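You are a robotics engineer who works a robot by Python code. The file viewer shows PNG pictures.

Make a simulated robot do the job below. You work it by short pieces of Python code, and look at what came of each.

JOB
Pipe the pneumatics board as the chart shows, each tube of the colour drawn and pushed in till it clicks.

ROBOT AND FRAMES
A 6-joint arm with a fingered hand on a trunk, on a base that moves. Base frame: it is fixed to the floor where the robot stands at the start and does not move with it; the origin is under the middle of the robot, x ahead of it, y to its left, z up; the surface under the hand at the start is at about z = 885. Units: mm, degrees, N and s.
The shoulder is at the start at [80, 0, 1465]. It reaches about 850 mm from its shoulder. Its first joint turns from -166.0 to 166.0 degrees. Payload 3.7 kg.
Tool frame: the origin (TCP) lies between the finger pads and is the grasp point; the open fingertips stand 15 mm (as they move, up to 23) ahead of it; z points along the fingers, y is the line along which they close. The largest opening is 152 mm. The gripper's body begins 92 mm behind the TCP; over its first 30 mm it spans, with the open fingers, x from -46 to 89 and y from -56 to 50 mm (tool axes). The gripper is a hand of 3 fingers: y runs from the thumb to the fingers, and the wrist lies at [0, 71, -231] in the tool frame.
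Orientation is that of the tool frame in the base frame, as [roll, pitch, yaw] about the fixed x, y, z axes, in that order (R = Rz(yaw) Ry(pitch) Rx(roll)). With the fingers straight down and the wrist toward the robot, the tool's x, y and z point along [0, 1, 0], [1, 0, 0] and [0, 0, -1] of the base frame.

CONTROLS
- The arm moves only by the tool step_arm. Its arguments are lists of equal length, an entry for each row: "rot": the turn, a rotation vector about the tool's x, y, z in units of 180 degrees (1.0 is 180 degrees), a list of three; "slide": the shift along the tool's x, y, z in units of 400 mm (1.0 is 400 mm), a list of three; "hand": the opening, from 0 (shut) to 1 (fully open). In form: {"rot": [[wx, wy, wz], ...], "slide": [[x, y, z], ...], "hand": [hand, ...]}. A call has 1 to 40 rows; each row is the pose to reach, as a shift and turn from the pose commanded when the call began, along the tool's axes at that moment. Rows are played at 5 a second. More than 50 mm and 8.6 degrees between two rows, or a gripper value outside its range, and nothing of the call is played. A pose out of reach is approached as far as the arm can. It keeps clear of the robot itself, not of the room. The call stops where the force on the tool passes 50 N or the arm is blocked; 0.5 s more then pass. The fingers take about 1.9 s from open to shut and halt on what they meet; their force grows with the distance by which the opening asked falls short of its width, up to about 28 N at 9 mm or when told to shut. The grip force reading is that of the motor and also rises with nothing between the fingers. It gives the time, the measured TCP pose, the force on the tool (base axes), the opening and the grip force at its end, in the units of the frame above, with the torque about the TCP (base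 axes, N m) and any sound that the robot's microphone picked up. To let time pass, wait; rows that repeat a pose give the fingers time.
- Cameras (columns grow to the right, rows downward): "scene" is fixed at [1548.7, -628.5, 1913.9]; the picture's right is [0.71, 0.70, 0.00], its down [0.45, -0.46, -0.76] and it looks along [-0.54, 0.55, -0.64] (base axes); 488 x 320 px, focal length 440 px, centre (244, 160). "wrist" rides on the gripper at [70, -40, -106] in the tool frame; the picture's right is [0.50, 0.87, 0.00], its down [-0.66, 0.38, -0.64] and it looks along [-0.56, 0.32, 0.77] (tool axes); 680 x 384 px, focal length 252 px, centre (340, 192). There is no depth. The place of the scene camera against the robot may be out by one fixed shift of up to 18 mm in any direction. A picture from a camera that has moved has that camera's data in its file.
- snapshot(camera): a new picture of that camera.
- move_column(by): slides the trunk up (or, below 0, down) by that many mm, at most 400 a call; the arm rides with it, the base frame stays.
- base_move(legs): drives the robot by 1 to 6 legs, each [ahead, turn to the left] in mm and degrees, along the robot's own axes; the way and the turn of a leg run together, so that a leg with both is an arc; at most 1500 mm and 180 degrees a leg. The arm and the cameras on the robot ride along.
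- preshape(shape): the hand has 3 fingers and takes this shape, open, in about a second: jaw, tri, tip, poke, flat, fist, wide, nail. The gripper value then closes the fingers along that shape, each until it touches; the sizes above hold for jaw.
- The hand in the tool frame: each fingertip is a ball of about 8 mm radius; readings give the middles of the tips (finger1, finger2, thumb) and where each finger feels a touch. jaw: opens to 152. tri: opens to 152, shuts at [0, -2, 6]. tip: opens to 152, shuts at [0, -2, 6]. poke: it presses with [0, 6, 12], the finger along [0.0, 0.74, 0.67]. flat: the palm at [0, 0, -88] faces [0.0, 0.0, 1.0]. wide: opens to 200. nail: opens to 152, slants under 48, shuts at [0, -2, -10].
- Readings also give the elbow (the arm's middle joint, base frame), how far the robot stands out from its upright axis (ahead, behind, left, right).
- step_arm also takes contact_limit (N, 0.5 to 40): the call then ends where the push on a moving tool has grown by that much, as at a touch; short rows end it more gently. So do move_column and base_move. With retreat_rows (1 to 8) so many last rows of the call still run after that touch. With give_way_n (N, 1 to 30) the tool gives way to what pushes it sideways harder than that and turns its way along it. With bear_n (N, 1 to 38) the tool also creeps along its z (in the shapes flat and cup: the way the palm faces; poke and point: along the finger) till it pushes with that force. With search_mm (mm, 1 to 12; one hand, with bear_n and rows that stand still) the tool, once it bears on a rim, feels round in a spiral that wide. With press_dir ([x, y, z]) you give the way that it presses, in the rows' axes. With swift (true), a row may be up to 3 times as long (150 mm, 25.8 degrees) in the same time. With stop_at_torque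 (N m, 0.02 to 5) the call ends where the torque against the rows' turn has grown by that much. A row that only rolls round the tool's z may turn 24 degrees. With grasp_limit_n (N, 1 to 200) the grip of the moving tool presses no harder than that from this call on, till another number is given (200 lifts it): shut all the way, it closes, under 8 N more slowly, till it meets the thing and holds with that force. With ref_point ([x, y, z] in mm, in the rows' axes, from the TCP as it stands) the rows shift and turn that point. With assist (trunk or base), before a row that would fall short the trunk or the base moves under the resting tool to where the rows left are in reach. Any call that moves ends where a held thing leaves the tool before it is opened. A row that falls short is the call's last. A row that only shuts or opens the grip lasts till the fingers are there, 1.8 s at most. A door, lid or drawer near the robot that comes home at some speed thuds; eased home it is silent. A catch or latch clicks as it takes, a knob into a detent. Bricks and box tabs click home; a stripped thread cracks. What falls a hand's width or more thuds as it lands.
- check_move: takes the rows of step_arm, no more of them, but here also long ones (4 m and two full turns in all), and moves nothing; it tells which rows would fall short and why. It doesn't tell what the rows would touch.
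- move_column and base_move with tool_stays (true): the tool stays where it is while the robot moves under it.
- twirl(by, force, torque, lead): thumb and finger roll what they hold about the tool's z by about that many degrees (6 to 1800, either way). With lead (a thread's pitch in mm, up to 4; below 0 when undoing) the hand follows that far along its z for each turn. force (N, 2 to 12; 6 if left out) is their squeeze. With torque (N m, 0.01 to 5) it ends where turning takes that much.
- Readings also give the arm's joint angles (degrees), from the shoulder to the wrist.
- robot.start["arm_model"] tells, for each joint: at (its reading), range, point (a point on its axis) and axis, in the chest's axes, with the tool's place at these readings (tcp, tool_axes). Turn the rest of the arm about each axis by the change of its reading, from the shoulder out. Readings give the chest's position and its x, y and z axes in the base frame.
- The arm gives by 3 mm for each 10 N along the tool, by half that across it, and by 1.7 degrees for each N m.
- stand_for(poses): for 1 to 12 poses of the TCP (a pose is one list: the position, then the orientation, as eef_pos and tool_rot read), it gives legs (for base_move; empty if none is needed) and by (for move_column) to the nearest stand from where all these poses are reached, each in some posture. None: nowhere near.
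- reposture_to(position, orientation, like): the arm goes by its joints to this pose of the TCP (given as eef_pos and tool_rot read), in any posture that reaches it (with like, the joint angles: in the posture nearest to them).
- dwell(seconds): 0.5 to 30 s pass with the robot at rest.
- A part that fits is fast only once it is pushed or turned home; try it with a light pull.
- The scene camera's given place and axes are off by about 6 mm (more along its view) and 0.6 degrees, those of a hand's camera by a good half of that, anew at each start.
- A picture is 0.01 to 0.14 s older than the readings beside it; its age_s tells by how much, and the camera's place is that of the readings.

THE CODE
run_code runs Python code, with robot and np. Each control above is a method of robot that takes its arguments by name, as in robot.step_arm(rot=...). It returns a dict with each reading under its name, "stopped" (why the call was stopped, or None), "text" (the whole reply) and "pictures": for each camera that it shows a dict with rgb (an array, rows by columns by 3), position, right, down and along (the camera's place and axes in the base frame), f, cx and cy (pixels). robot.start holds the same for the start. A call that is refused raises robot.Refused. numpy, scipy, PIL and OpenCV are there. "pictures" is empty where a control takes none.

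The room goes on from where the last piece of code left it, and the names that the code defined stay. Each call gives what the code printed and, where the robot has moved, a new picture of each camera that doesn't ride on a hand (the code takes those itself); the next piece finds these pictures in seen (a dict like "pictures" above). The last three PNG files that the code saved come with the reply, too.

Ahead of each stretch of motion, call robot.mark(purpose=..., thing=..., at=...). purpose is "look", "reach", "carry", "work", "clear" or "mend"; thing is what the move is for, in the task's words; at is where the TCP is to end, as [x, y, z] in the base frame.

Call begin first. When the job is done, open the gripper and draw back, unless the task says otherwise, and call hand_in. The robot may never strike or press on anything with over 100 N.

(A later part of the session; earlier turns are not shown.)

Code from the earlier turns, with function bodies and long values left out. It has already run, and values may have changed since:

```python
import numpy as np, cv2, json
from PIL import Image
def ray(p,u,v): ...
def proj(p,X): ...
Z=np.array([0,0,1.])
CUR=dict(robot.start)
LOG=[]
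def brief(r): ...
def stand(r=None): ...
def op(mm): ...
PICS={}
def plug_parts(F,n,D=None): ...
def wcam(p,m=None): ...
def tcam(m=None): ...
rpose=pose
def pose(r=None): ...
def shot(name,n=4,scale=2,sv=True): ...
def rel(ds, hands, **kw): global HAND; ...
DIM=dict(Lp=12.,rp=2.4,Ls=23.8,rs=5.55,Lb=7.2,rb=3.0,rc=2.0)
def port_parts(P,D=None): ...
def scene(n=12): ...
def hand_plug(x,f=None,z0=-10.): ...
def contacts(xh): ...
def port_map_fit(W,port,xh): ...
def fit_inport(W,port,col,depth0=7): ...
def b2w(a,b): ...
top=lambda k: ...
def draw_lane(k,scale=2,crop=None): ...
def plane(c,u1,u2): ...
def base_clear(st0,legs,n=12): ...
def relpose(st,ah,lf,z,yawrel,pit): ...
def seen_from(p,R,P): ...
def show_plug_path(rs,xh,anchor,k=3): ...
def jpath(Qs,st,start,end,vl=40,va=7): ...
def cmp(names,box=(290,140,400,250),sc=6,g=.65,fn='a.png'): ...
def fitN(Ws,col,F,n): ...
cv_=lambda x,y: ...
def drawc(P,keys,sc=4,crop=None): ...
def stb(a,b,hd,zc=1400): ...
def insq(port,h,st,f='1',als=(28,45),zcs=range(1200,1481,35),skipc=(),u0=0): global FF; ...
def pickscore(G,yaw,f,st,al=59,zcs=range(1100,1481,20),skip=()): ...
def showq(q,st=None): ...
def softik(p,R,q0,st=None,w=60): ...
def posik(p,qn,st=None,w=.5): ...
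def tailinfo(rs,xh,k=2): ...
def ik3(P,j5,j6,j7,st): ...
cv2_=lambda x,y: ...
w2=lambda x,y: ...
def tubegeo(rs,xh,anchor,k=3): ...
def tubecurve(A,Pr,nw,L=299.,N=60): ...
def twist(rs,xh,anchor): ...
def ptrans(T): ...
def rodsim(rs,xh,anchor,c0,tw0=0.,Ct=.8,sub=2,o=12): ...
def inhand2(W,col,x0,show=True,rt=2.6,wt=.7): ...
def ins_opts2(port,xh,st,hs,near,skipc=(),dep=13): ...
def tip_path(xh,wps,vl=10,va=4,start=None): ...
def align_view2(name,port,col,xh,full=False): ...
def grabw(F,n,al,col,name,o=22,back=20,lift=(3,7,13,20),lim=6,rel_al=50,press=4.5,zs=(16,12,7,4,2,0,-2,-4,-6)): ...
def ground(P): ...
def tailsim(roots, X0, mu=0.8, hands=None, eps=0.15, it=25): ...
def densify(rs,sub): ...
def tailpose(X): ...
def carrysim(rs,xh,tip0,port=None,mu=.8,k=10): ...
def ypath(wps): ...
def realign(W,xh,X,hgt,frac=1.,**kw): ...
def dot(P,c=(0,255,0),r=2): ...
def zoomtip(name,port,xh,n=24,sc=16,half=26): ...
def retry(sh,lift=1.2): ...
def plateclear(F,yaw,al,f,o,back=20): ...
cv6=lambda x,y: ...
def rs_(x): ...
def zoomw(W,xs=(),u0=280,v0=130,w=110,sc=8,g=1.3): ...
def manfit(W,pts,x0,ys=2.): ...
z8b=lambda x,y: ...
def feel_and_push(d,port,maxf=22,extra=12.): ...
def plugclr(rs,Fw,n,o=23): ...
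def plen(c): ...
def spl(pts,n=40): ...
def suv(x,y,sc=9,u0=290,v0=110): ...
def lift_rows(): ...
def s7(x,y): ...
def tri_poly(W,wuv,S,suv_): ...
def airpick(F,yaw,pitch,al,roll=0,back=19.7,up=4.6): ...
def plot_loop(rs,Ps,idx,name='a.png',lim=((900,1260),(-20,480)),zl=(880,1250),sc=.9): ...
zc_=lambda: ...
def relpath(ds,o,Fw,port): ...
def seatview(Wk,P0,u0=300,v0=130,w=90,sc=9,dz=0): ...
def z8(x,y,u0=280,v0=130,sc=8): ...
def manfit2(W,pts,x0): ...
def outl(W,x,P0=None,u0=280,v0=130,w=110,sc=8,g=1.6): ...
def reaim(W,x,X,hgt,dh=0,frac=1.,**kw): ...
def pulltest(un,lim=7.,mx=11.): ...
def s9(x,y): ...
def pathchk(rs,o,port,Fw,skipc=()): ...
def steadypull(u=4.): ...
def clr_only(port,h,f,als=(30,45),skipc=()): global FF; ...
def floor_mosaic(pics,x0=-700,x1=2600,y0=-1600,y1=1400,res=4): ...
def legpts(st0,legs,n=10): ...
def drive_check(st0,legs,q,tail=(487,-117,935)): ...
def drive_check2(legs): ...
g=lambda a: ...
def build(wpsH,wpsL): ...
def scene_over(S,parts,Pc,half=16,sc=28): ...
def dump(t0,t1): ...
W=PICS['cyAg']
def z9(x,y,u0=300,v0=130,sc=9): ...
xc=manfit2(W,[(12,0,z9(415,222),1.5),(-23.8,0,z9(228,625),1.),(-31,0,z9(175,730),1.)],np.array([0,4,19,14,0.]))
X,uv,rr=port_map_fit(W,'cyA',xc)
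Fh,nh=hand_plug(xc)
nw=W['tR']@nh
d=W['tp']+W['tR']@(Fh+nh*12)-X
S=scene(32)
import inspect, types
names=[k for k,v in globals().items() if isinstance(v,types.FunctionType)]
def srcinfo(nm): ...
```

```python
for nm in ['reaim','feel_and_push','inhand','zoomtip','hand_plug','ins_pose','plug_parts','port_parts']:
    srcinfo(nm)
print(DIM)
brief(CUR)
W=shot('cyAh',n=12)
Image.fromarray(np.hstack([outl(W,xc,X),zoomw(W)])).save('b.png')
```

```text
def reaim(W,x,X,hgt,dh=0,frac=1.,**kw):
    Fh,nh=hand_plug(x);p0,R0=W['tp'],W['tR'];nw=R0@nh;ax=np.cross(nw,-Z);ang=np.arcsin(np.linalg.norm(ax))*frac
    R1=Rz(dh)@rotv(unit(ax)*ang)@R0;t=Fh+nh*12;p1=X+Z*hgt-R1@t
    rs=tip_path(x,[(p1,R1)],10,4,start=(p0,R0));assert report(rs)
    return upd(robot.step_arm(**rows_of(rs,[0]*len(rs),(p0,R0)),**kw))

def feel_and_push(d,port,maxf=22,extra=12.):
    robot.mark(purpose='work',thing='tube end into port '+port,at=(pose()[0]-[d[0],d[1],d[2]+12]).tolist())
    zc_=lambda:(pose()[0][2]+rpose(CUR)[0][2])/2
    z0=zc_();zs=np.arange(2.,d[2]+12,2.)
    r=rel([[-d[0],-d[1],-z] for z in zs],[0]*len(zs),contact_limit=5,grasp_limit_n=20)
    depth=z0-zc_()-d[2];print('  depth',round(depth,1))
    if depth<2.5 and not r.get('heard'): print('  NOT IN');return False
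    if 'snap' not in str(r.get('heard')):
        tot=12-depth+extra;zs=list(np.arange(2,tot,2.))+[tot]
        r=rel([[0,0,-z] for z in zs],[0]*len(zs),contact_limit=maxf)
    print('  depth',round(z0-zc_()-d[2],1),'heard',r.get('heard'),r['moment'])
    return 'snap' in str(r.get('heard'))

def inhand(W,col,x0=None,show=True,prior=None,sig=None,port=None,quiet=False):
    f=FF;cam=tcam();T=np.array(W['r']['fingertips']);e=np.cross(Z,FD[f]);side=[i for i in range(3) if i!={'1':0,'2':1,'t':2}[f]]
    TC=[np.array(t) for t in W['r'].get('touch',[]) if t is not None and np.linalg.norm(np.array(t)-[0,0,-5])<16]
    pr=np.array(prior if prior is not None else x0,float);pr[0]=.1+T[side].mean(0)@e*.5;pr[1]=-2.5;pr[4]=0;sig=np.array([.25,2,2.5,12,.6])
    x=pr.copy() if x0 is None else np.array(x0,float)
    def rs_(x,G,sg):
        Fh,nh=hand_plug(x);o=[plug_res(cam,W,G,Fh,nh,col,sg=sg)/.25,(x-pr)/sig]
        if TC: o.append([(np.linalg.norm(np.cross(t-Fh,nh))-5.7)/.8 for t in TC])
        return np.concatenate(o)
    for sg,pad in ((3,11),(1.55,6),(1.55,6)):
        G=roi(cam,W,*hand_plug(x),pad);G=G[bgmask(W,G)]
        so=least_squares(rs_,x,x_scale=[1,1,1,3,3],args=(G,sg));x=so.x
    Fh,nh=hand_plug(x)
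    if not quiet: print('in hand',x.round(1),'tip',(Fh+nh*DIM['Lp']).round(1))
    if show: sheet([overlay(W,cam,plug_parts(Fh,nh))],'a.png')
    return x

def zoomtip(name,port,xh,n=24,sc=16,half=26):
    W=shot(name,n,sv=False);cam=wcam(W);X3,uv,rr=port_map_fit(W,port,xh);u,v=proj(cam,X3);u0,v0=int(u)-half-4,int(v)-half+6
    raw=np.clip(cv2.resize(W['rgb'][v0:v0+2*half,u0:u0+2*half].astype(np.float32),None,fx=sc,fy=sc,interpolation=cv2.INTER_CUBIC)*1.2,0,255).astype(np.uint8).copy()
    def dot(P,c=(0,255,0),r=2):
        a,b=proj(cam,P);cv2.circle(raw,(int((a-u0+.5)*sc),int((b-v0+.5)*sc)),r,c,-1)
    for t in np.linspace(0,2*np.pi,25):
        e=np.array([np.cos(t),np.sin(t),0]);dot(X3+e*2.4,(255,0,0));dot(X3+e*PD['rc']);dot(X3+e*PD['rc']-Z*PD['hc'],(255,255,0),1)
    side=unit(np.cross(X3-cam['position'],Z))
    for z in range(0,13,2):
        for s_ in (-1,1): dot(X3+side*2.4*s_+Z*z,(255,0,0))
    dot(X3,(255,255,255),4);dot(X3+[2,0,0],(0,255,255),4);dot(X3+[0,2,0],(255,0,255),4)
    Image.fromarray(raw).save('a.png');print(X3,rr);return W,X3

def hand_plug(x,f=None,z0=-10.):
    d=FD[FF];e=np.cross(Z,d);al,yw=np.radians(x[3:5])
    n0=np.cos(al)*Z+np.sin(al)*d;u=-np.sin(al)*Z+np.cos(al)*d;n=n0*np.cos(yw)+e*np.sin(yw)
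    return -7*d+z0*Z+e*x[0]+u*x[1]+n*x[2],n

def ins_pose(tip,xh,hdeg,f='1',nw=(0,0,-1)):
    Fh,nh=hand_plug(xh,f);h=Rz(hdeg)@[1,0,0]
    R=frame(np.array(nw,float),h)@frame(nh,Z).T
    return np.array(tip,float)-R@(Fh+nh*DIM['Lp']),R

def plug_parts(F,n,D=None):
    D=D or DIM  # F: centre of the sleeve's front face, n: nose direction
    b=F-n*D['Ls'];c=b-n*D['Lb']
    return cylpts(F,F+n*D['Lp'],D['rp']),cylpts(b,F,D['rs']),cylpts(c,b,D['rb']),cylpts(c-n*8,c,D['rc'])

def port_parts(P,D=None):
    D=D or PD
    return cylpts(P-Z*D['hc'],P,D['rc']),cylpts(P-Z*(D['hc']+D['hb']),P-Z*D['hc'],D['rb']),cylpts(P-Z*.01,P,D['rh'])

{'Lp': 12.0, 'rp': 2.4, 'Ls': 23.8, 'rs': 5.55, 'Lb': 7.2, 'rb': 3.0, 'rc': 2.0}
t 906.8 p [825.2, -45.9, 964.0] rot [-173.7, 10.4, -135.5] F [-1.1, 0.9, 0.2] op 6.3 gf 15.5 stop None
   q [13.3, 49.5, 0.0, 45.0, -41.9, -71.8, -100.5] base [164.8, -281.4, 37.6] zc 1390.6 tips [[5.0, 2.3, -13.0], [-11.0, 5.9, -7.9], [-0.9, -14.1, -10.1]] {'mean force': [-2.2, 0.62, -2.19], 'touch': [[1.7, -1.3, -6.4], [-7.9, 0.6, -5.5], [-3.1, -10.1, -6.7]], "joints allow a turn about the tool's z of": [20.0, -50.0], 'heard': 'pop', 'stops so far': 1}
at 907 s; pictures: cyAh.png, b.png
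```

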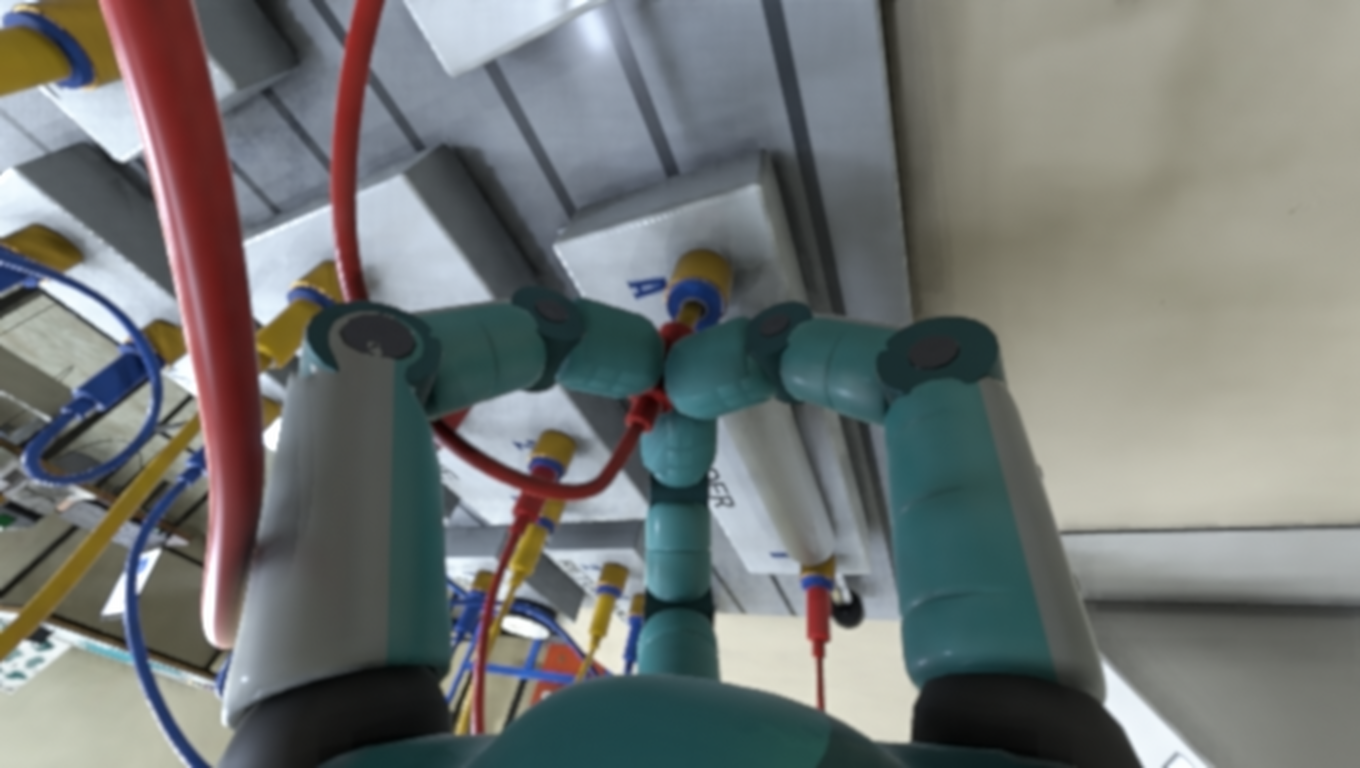

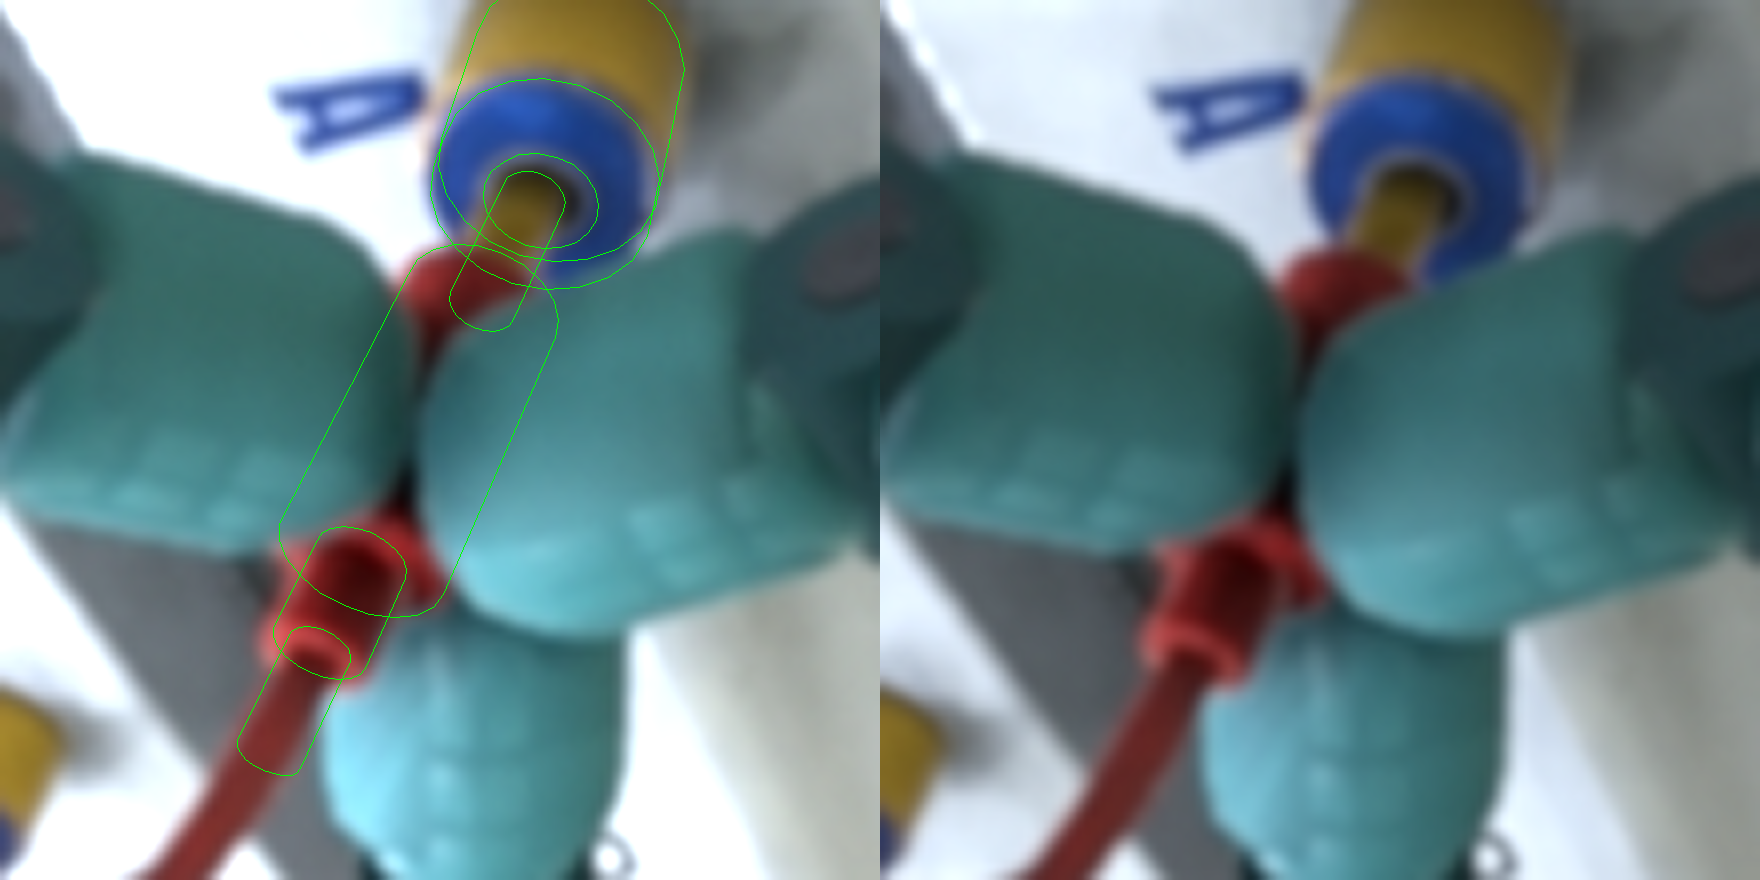

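```python
robot.mark(purpose='mend',thing='red tube end lifted clear of cylinder port A and set upright',at=[824,-46,969])
r=reaim(W,xc,X,5.)
W=shot('cyAi',n=16,sv=False)
X2,uv,rr=port_map_fit(W,'cyA',xc);print(X2,uv,rr)
Image.fromarray(np.hstack([outl(W,xc,X2),zoomw(W)])).save('b.png')
Fh,nh=hand_plug(xc);print('tip-port',W['tp']+W['tR']@(Fh+nh*12)-X2,W['tR']@nh)
```

```text
rows 4 err 0.0 margin 44.0 J4min 46.0 |J6|min 70.0 dq 7 elbow z 1159 chart 176 qend [ 12.  42.   0.  59. -45. -70. -98.]
t 908.1 p [822.2, -46.6, 967.5] rot [-168.5, 17.1, -134.4] F [-0.8, 0.1, -0.3] op 5.1 gf 13.7 stop None
   q [12.1, 40.8, 0.0, 60.0, -45.1, -71.1, -98.7] base [164.7, -281.4, 37.6] zc 1390.4 tips [[5.2, 3.1, -12.2], [-11.0, 5.9, -7.9], [0.1, -14.0, -9.3]] {'touch': [[1.1, -1.5, -5.1], [-7.7, 1.4, -6.3], [-2.5, -10.1, -7.3]], "joints allow a turn about the tool's z of": [50.0, -50.0], 'stops so far': 1}
[824.9018609  -46.9818911  941.91331688] [348.19275725 151.29955808] 0.34123170937691577
tip-port [ 0.29749545 -0.16097612  2.88582099] [-0.00152863 -0.00431882 -0.99998677]
at 908 s; pictures: scene, b.png
```

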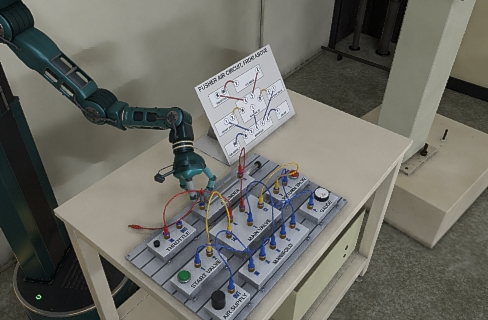

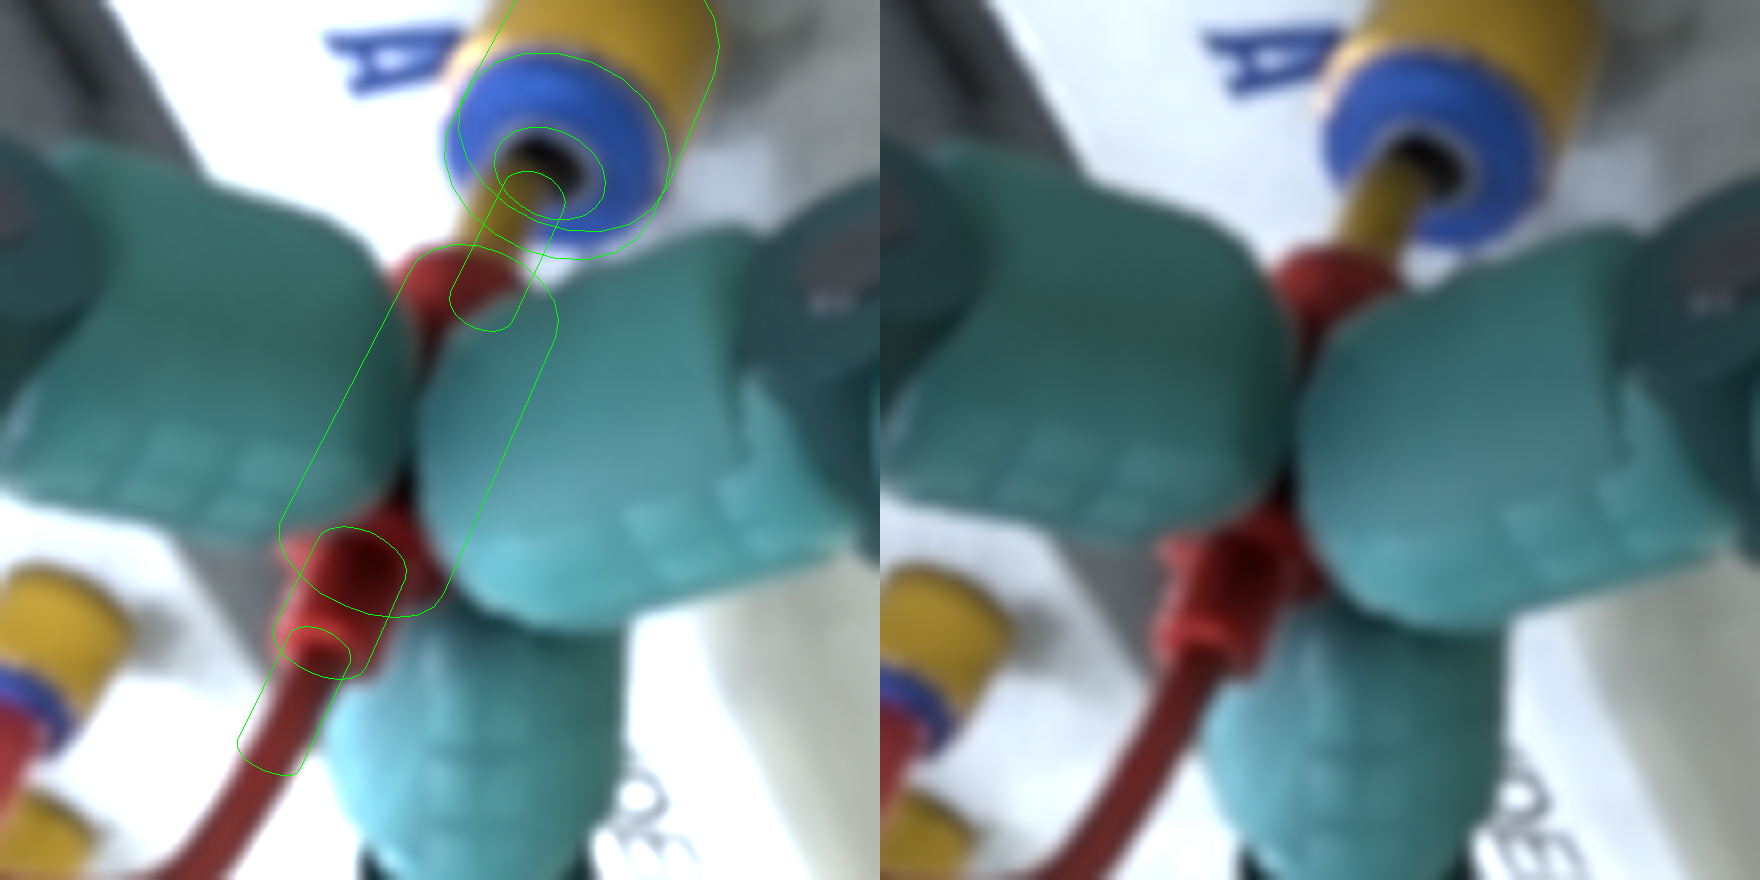

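```python
W,X3=zoomtip('cyAj','cyA',xc,n=30)
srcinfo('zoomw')
cam=tcam();Fh,nh=hand_plug(xc)
for s in (12,0,-23.8,-31): print(s,proj(cam,Fh+nh*s))
```

```text
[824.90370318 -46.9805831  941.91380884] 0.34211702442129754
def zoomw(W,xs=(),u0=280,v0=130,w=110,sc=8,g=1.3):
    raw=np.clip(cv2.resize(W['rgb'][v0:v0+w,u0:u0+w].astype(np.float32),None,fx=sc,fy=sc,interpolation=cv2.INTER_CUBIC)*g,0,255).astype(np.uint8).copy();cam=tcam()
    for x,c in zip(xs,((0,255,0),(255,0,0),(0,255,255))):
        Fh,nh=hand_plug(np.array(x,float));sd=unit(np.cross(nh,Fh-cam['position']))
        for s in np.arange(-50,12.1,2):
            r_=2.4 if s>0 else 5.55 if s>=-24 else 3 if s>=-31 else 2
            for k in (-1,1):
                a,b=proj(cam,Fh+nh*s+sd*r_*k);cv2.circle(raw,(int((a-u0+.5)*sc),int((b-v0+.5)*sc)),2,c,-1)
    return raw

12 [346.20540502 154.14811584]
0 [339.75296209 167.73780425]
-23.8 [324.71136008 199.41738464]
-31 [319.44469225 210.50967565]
at 908 s; pictures: a.png
```

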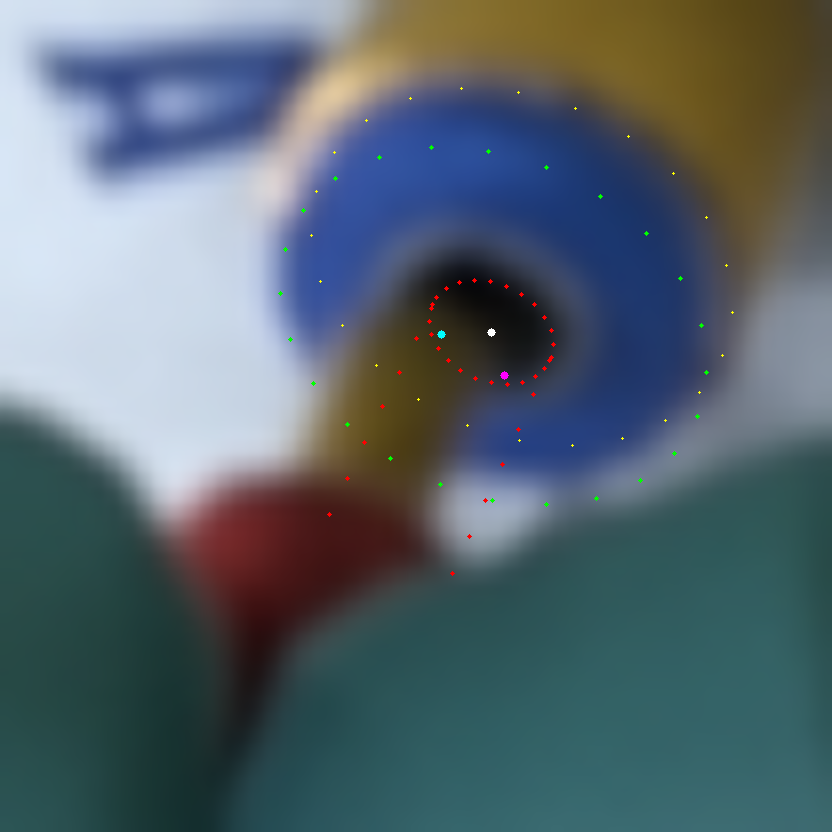

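```python
xd=manfit2(W,[(12,0,(344.5,152.6),.7),(-31,0,(320.1,211.4),.7),(0,0,(338.6,167.3),1.2)],xc)
Fh,nh=hand_plug(xd)
Xh=X3.copy()
cam=wcam(W);o,dr=ray(cam,347.8,150.5);Xh=o+dr*((X3[2]-o[2])/dr[2]);print(Xh)
print('tip-port',W['tp']+W['tR']@(Fh+nh*12)-Xh,W['tR']@nh)
for t in W['r']['touch']: print(round(float(-(np.array(t)-Fh)@nh),1),round(float(np.linalg.norm(np.cross(np.array(t)-Fh,nh))),1))
Image.fromarray(np.hstack([outl(W,xd,Xh),zoomw(W)])).save('b.png')
```

```text
[-1.2 -0.6 21.3 20.3 -1.9] 1.2
[824.98861367 -47.57572662 941.91380884]
tip-port [ 1.14278256 -0.39268029  2.58257524] [ 0.01531461 -0.04934865 -0.99866152]
14.2 5.7
17.7 6.3
18.6 6.3
at 908 s; pictures: b.png
```

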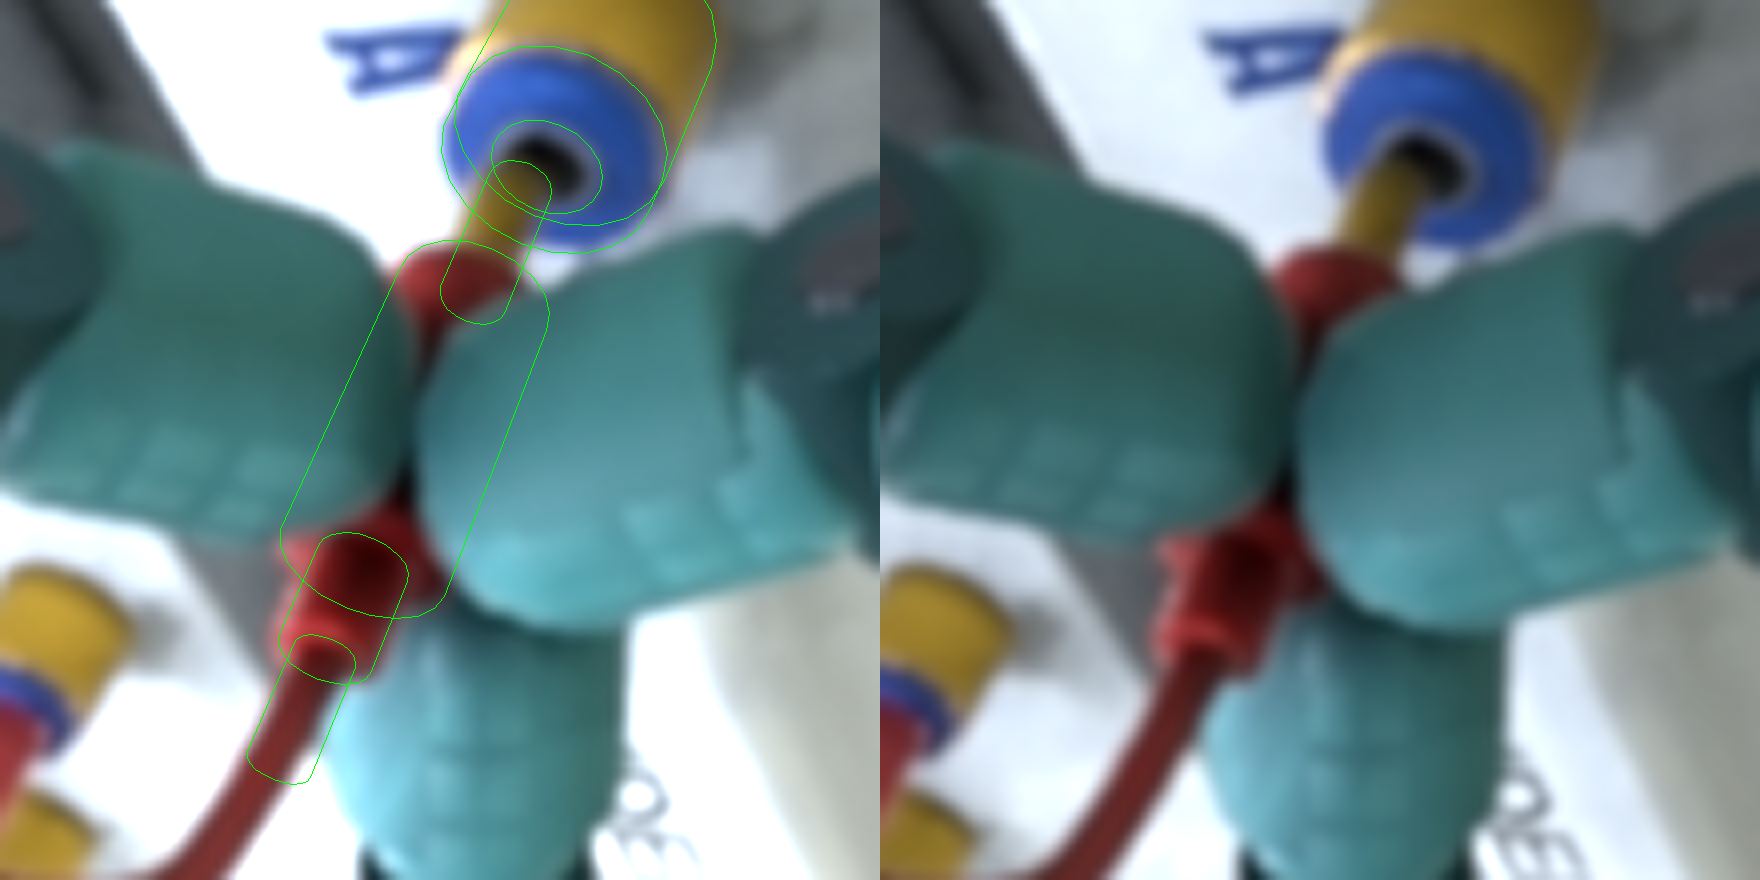

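```python
d=np.array([1.2,-.5,2.6])
robot.mark(purpose='mend',thing='red tube end pressed into cylinder port A again',at=(pose()[0]-[d[0],d[1],d[2]+12]).tolist())
zc_=lambda:(pose()[0][2]+rpose(CUR)[0][2])/2
zA=zc_()-d[2]
zs=[1,2.5,4.5,6.5,8.5,10.5,12.5]
r=rel([[-d[0],-d[1],-z] for z in zs],[0]*len(zs),contact_limit=5,grasp_limit_n=22)
print('depth',zA-zc_())
W=shot('cyAk',n=12,sv=False)
Image.fromarray(np.hstack([outl(W,xd,Xh),zoomw(W)])).save('b.png')
```

```text
t 909.8 p [819.5, -45.6, 957.9] rot [-168.3, 17.2, -134.2] F [-0.3, 0.5, 3.6] op 5.1 gf 22.1 stop None
   q [12.0, 40.5, 0.0, 58.5, -45.7, -69.7, -97.1] base [164.7, -281.4, 37.6] zc 1390.0 tips [[5.2, 3.1, -12.2], [-11.0, 5.9, -7.9], [0.1, -14.0, -9.3]] {'touch': [[0.8, -1.6, -6.3], [-8.0, 0.1, -4.6], [-2.6, -9.2, -5.0]], "joints allow a turn about the tool's z of": [50.0, -60.0], 'stops so far': 1}
depth 6.004695323878082
at 910 s; pictures: scene, b.png
```

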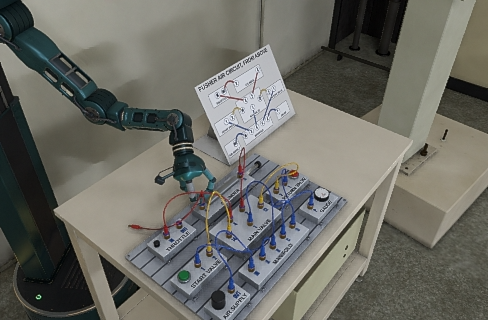

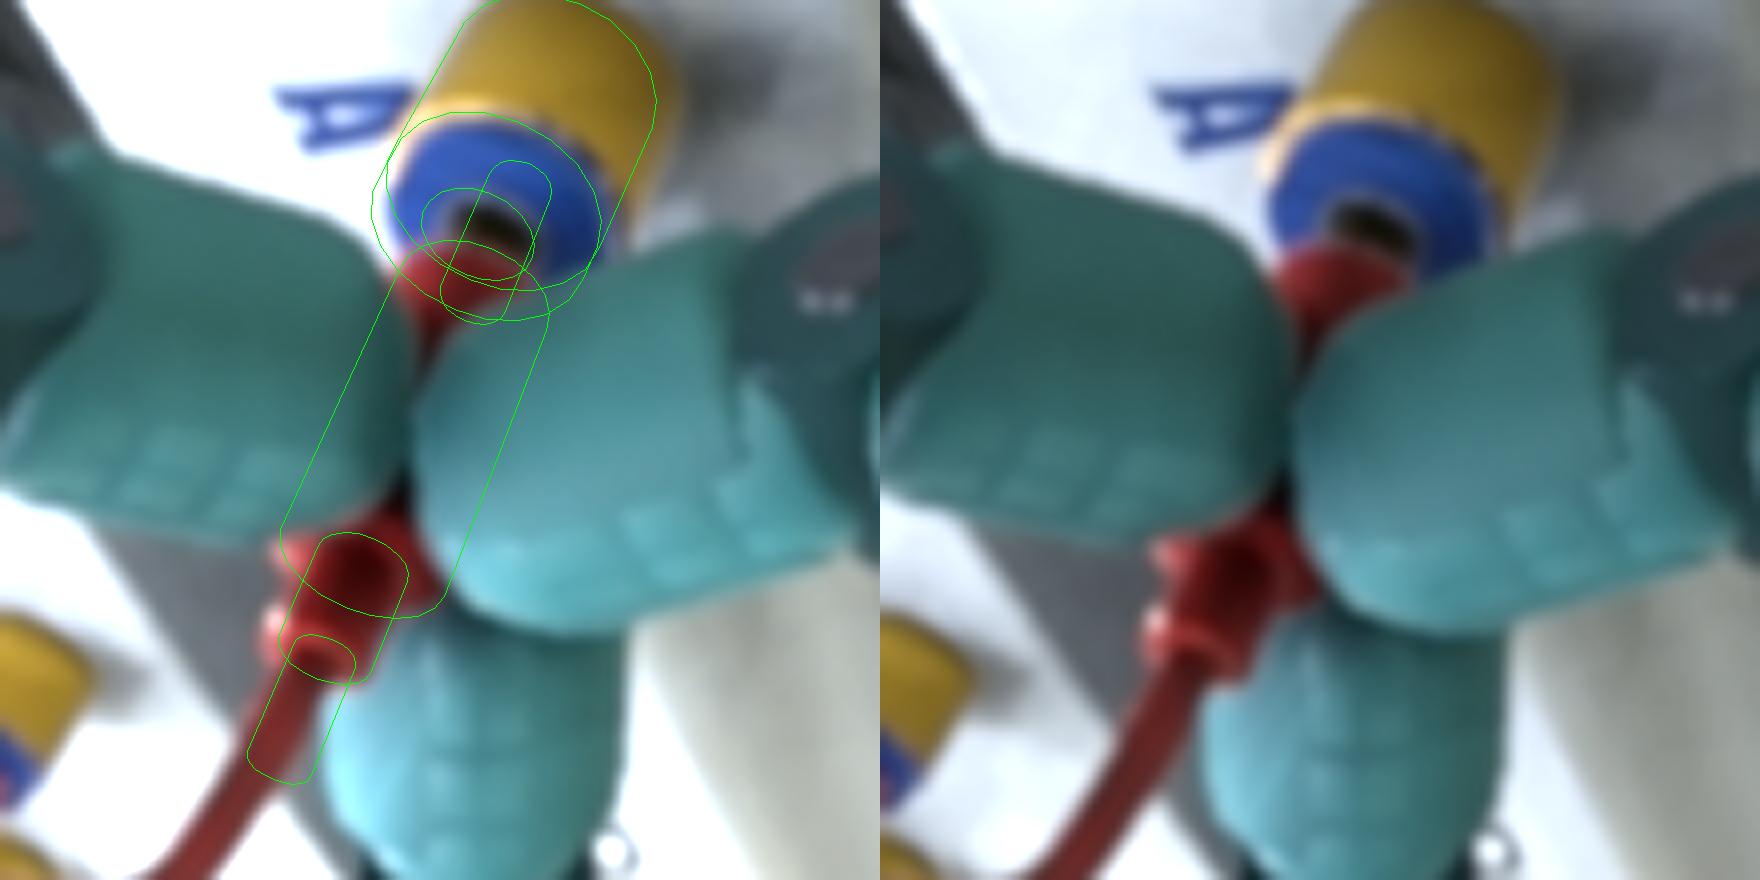

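```python
print(type(LOG),len(LOG))
for r_ in LOG[-22:]:
    try: print(r_.get('clock'),r_['eef_pos'],r_['ft_force'],r_.get('mean force'),r_['moment'],r_['opening'],r_['gripper_force'],r_.get('heard'),r_['stopped'] and r_['stopped'][:30],r_['joint angles'][3])
    except Exception as e: print(e,r_)
print('--- snaps')
for i,r_ in enumerate(LOG):
    if r_.get('heard'): print(i,r_.get('clock'),r_['eef_pos'],r_['ft_force'],r_['gripper_force'],r_.get('heard'),r_['stopped'] and r_['stopped'][:40])
```

```text
<class 'list'> 391
838.3 [937.2, 687.1, 890.5] [1.1, -0.5, 8.7] [2.08, -1.11, 8.7] [-0.19, -0.24, -0.01] 13.3 6.0 None None 67.9
839.6 [936.6, 687.4, 904.7] [-0.3, 0.1, -0.8] None [0.0, -0.03, 0.0] 12.3 3.5 None None 73.0
846.3 [862.2, 444.5, 1245.1] [0.0, 0.8, -0.1] None [-0.01, 0.01, 0.03] 12.3 9.5 None None 136.3
849.4 [898.3, 650.5, 1246.5] [-0.8, 0.3, -0.8] None [0.01, -0.03, -0.01] 12.2 6.2 None None 134.9
873.0 [-7.5, -492.3, 1246.0] [-0.1, -0.2, 0.0] None [0.0, 0.02, -0.02] 10.7 9.0 None None 134.9
882.8 [720.6, -172.5, 1246.6] [0.0, 0.0, -0.7] None [-0.02, -0.01, 0.03] 9.6 8.3 None None 134.9
887.7 [721.7, -90.8, 1095.9] [0.0, 0.0, 1.2] None [-0.01, 0.0, -0.01] 8.2 9.2 None None 104.9
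889.4 [721.7, -91.2, 1007.4] [-0.2, 0.3, -0.9] None [-0.03, -0.01, 0.02] 8.5 8.9 None None 104.7
891.5 [824.5, -47.9, 979.4] [-0.2, 0.5, -0.5] None [0.03, -0.01, 0.02] 8.6 9.2 None None 65.9
893.8 [824.6, -44.3, 959.9] [1.3, 1.1, 4.3] None [0.02, -0.04, -0.01] 8.3 12.9 None None 59.0
894.8 [822.5, -44.3, 961.7] [-0.5, 0.1, 0.9] None [0.04, 0.0, -0.01] 16.3 0.1 None None 60.3
897.2 [826.1, -46.8, 959.1] [-0.9, -0.1, 0.6] None [-0.01, -0.03, 0.01] 22.4 0.0 None None 43.1
898.6 [823.1, -45.9, 956.5] [-2.3, 0.1, -0.5] None [-0.03, 0.0, 0.04] 11.9 17.8 None None 43.1
900.3 [823.0, -45.3, 950.7] [-9.1, -0.4, 13.3] None [0.01, 0.0, -0.02] 10.0 19.8 None None 39.6
901.2 [821.6, -44.6, 948.0] [-0.3, -0.9, 14.4] None [-0.01, -0.02, 0.01] 10.0 20.4 snap None 41.9
902.4 [821.8, -44.6, 950.7] [-4.2, 0.2, 0.2] [-4.58, 0.62, -0.02] [0.02, 0.03, 0.0] 8.4 19.8 None None 42.1
903.3 [821.5, -46.7, 951.0] [-3.3, 1.0, 0.3] [-3.38, 0.91, -0.45] [0.06, 0.05, 0.06] 7.3 20.3 None None 42.8
904.2 [821.6, -45.5, 952.6] [-3.1, 0.6, -2.1] [-3.48, 0.77, -2.88] [0.03, 0.05, 0.02] 6.9 20.1 None None 43.1
905.1 [821.8, -46.3, 954.6] [-3.4, 0.0, -1.8] [-3.52, 0.88, -2.66] [0.02, 0.05, 0.04] 6.4 19.9 None None 43.7
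906.8 [825.2, -45.9, 964.0] [-1.1, 0.9, 0.2] [-2.2, 0.62, -2.19] [0.05, 0.0, 0.0] 6.3 15.5 pop None 45.0
908.1 [822.2, -46.6, 967.5] [-0.8, 0.1, -0.3] None [0.0, -0.03, 0.01] 5.1 13.7 None None 60.0
909.8 [819.5, -45.6, 957.9] [-0.3, 0.5, 3.6] None [0.0, -0.03, -0.02] 5.1 22.1 None None 58.5
--- snaps
15 42.3 [477.6, 74.0, 1100.2] [-0.1, -0.9, -0.2] 1.1 thud the held thing left the tool; the comman
31 73.8 [970.1, -148.2, 948.2] [-0.4, -0.4, 16.2] 19.9 snap None
43 101.3 [957.5, -67.9, 946.7] [0.3, -2.5, 9.4] 20.7 snap None
58 142.6 [838.9, -194.2, 948.7] [0.4, -2.1, 12.8] 20.0 snap None
75 183.1 [924.7, -23.9, 949.6] [-0.4, 0.2, 12.1] 20.4 snap None
93 218.9 [971.7, 9.8, 949.7] [1.2, 0.4, 16.8] 20.6 snap None
127 283.9 [1075.8, -6.7, 952.6] [0.7, -2.1, 16.5] 22.2 snap None
145 321.9 [975.4, -197.0, 949.4] [-1.3, -0.7, 14.0] 20.2 snap None
162 370.7 [1086.7, -105.2, 950.0] [-0.7, -0.4, 11.9] 20.6 snap None
179 412.1 [1079.7, -54.2, 949.9] [-1.4, -2.1, 17.6] 19.3 snap None
193 440.6 [1092.5, -186.9, 948.6] [0.3, 0.3, 11.3] 19.8 snap None
212 496.4 [806.4, 136.7, 950.8] [-0.7, -0.6, 10.1] 20.3 snap None
230 540.2 [916.2, 33.5, 965.1] [-0.1, -0.3, 10.5] 20.2 snap None
254 587.5 [936.6, 165.4, 951.2] [0.9, 1.4, 11.9] 20.3 snap None
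272 622.3 [947.0, 83.2, 951.1] [0.6, 2.2, 12.5] 20.2 snap None
290 667.9 [933.3, 211.6, 950.4] [1.2, 0.1, 16.6] 19.8 snap None
310 710.9 [1070.6, 42.2, 949.1] [5.9, 5.2, 16.3] 22.3 snap None
330 755.0 [1057.2, 190.0, 950.5] [3.6, 1.9, 22.3] 21.7 snap None
347 790.5 [1065.9, 92.1, 947.0] [4.5, 4.7, 14.8] 22.5 snap None
350 793.8 [1068.0, 92.0, 966.0] [0.5, -0.3, 0.1] 10.2 pop None
353 799.5 [1065.1, 92.4, 947.5] [3.2, 3.1, 18.5] 19.6 snap None
383 901.2 [821.6, -44.6, 948.0] [-0.3, -0.9, 14.4] 20.4 snap None
388 906.8 [825.2, -45.9, 964.0] [-1.1, 0.9, 0.2] 15.5 pop None
at 910 s; pictures: none, as the robot has not moved
```

```python
zs=np.arange(2,16.1,2)
r=rel([[-2.0*z/16,0,-z] for z in zs],[0]*len(zs),contact_limit=20)
print('depth',zA-zc_(),r.get('heard'),r['moment'])
W=shot('cyAl',n=12,sv=False)
Image.fromarray(np.hstack([outl(W,xd,Xh),zoomw(W)])).save('b.png')
```

```text
t 911.8 p [819.8, -45.5, 950.5] rot [-167.8, 18.3, -133.9] F [0.9, -1.6, 12.6] op 4.6 gf 22.7 stop None
   q [11.9, 39.9, 0.0, 57.3, -46.8, -67.8, -94.8] base [164.7, -281.4, 37.6] zc 1390.0 tips [[2.0, 0.6, -17.8], [-11.3, 5.7, -6.7], [-0.2, -15.5, -8.6]] {'touch': [[-4.0, -3.9, -12.7], [-9.0, 0.1, -0.1], [-3.7, -10.0, -1.8]], "joints allow a turn about the tool's z of": [40.0, -60.0], 'stops so far': 1}
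depth 14.004713419070413 None [0.08, -0.22, 0.0]
at 912 s; pictures: scene, b.png
```

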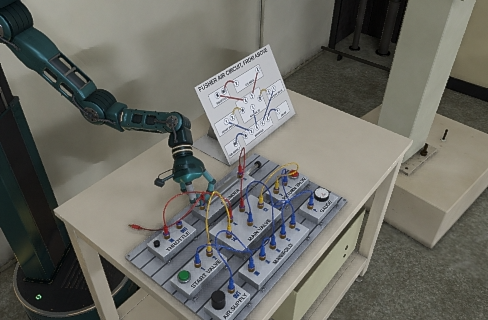

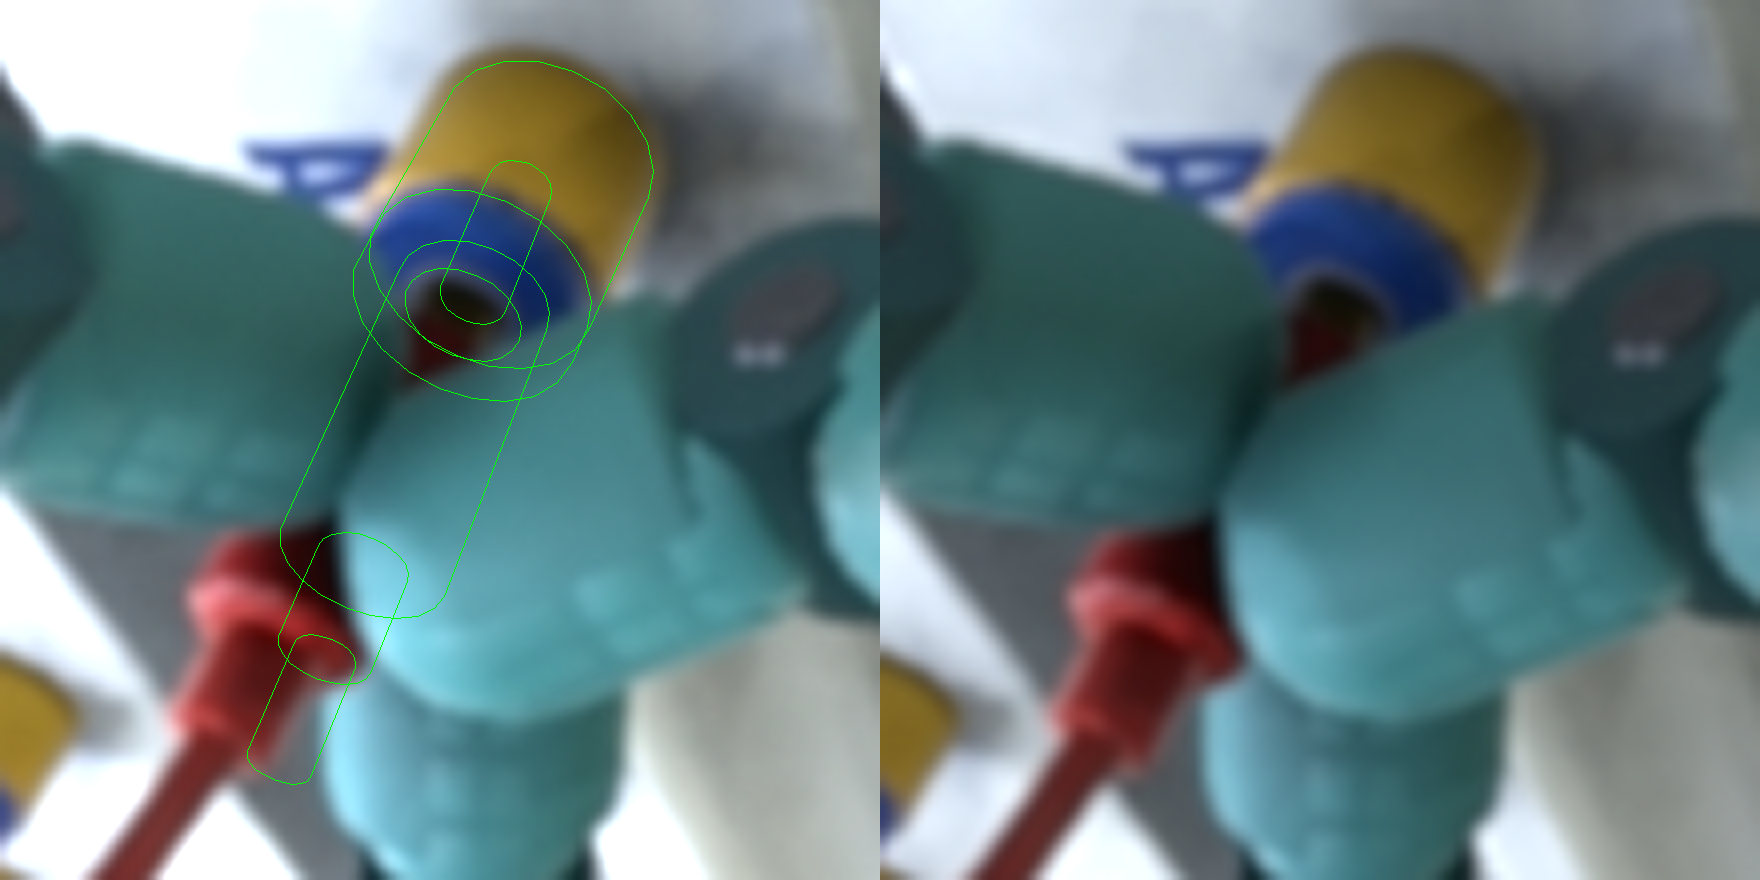

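```python
robot.mark(purpose='mend',thing='fresh grip on the red tube end standing in cylinder port A',at=[822,-46,959])
r=rel([[.5,0,4],[1,0,8],[1.5,0,11],[2,0,14],[2,0,16],[2,0,16]],[0,0,op(12),op(18),op(22),op(22)])
W=shot('cyAm',n=16)
Xp,Fw,n=fit_inport(W,'cyA','red',6)
```

```text
t 913.5 p [819.2, -44.6, 956.3] rot [-168.5, 17.0, -134.3] F [-0.9, 0.0, -0.5] op 23.4 gf 0.1 stop None
   q [12.0, 40.4, 0.0, 58.3, -45.7, -69.7, -96.9] base [164.8, -281.4, 37.6] zc 1390.0 tips [[16.4, 8.8, -11.0], [-17.9, 10.5, -9.5], [0.2, -21.3, -9.8]] {"joints allow a turn about the tool's z of": [50.0, -60.0], 'stops so far': 1}
 port [824.2 -47.4 941.7] depth 5.0 n [-0.013  0.045 -0.999]
at 915 s; pictures: scene, cyAm.png, a.png
```

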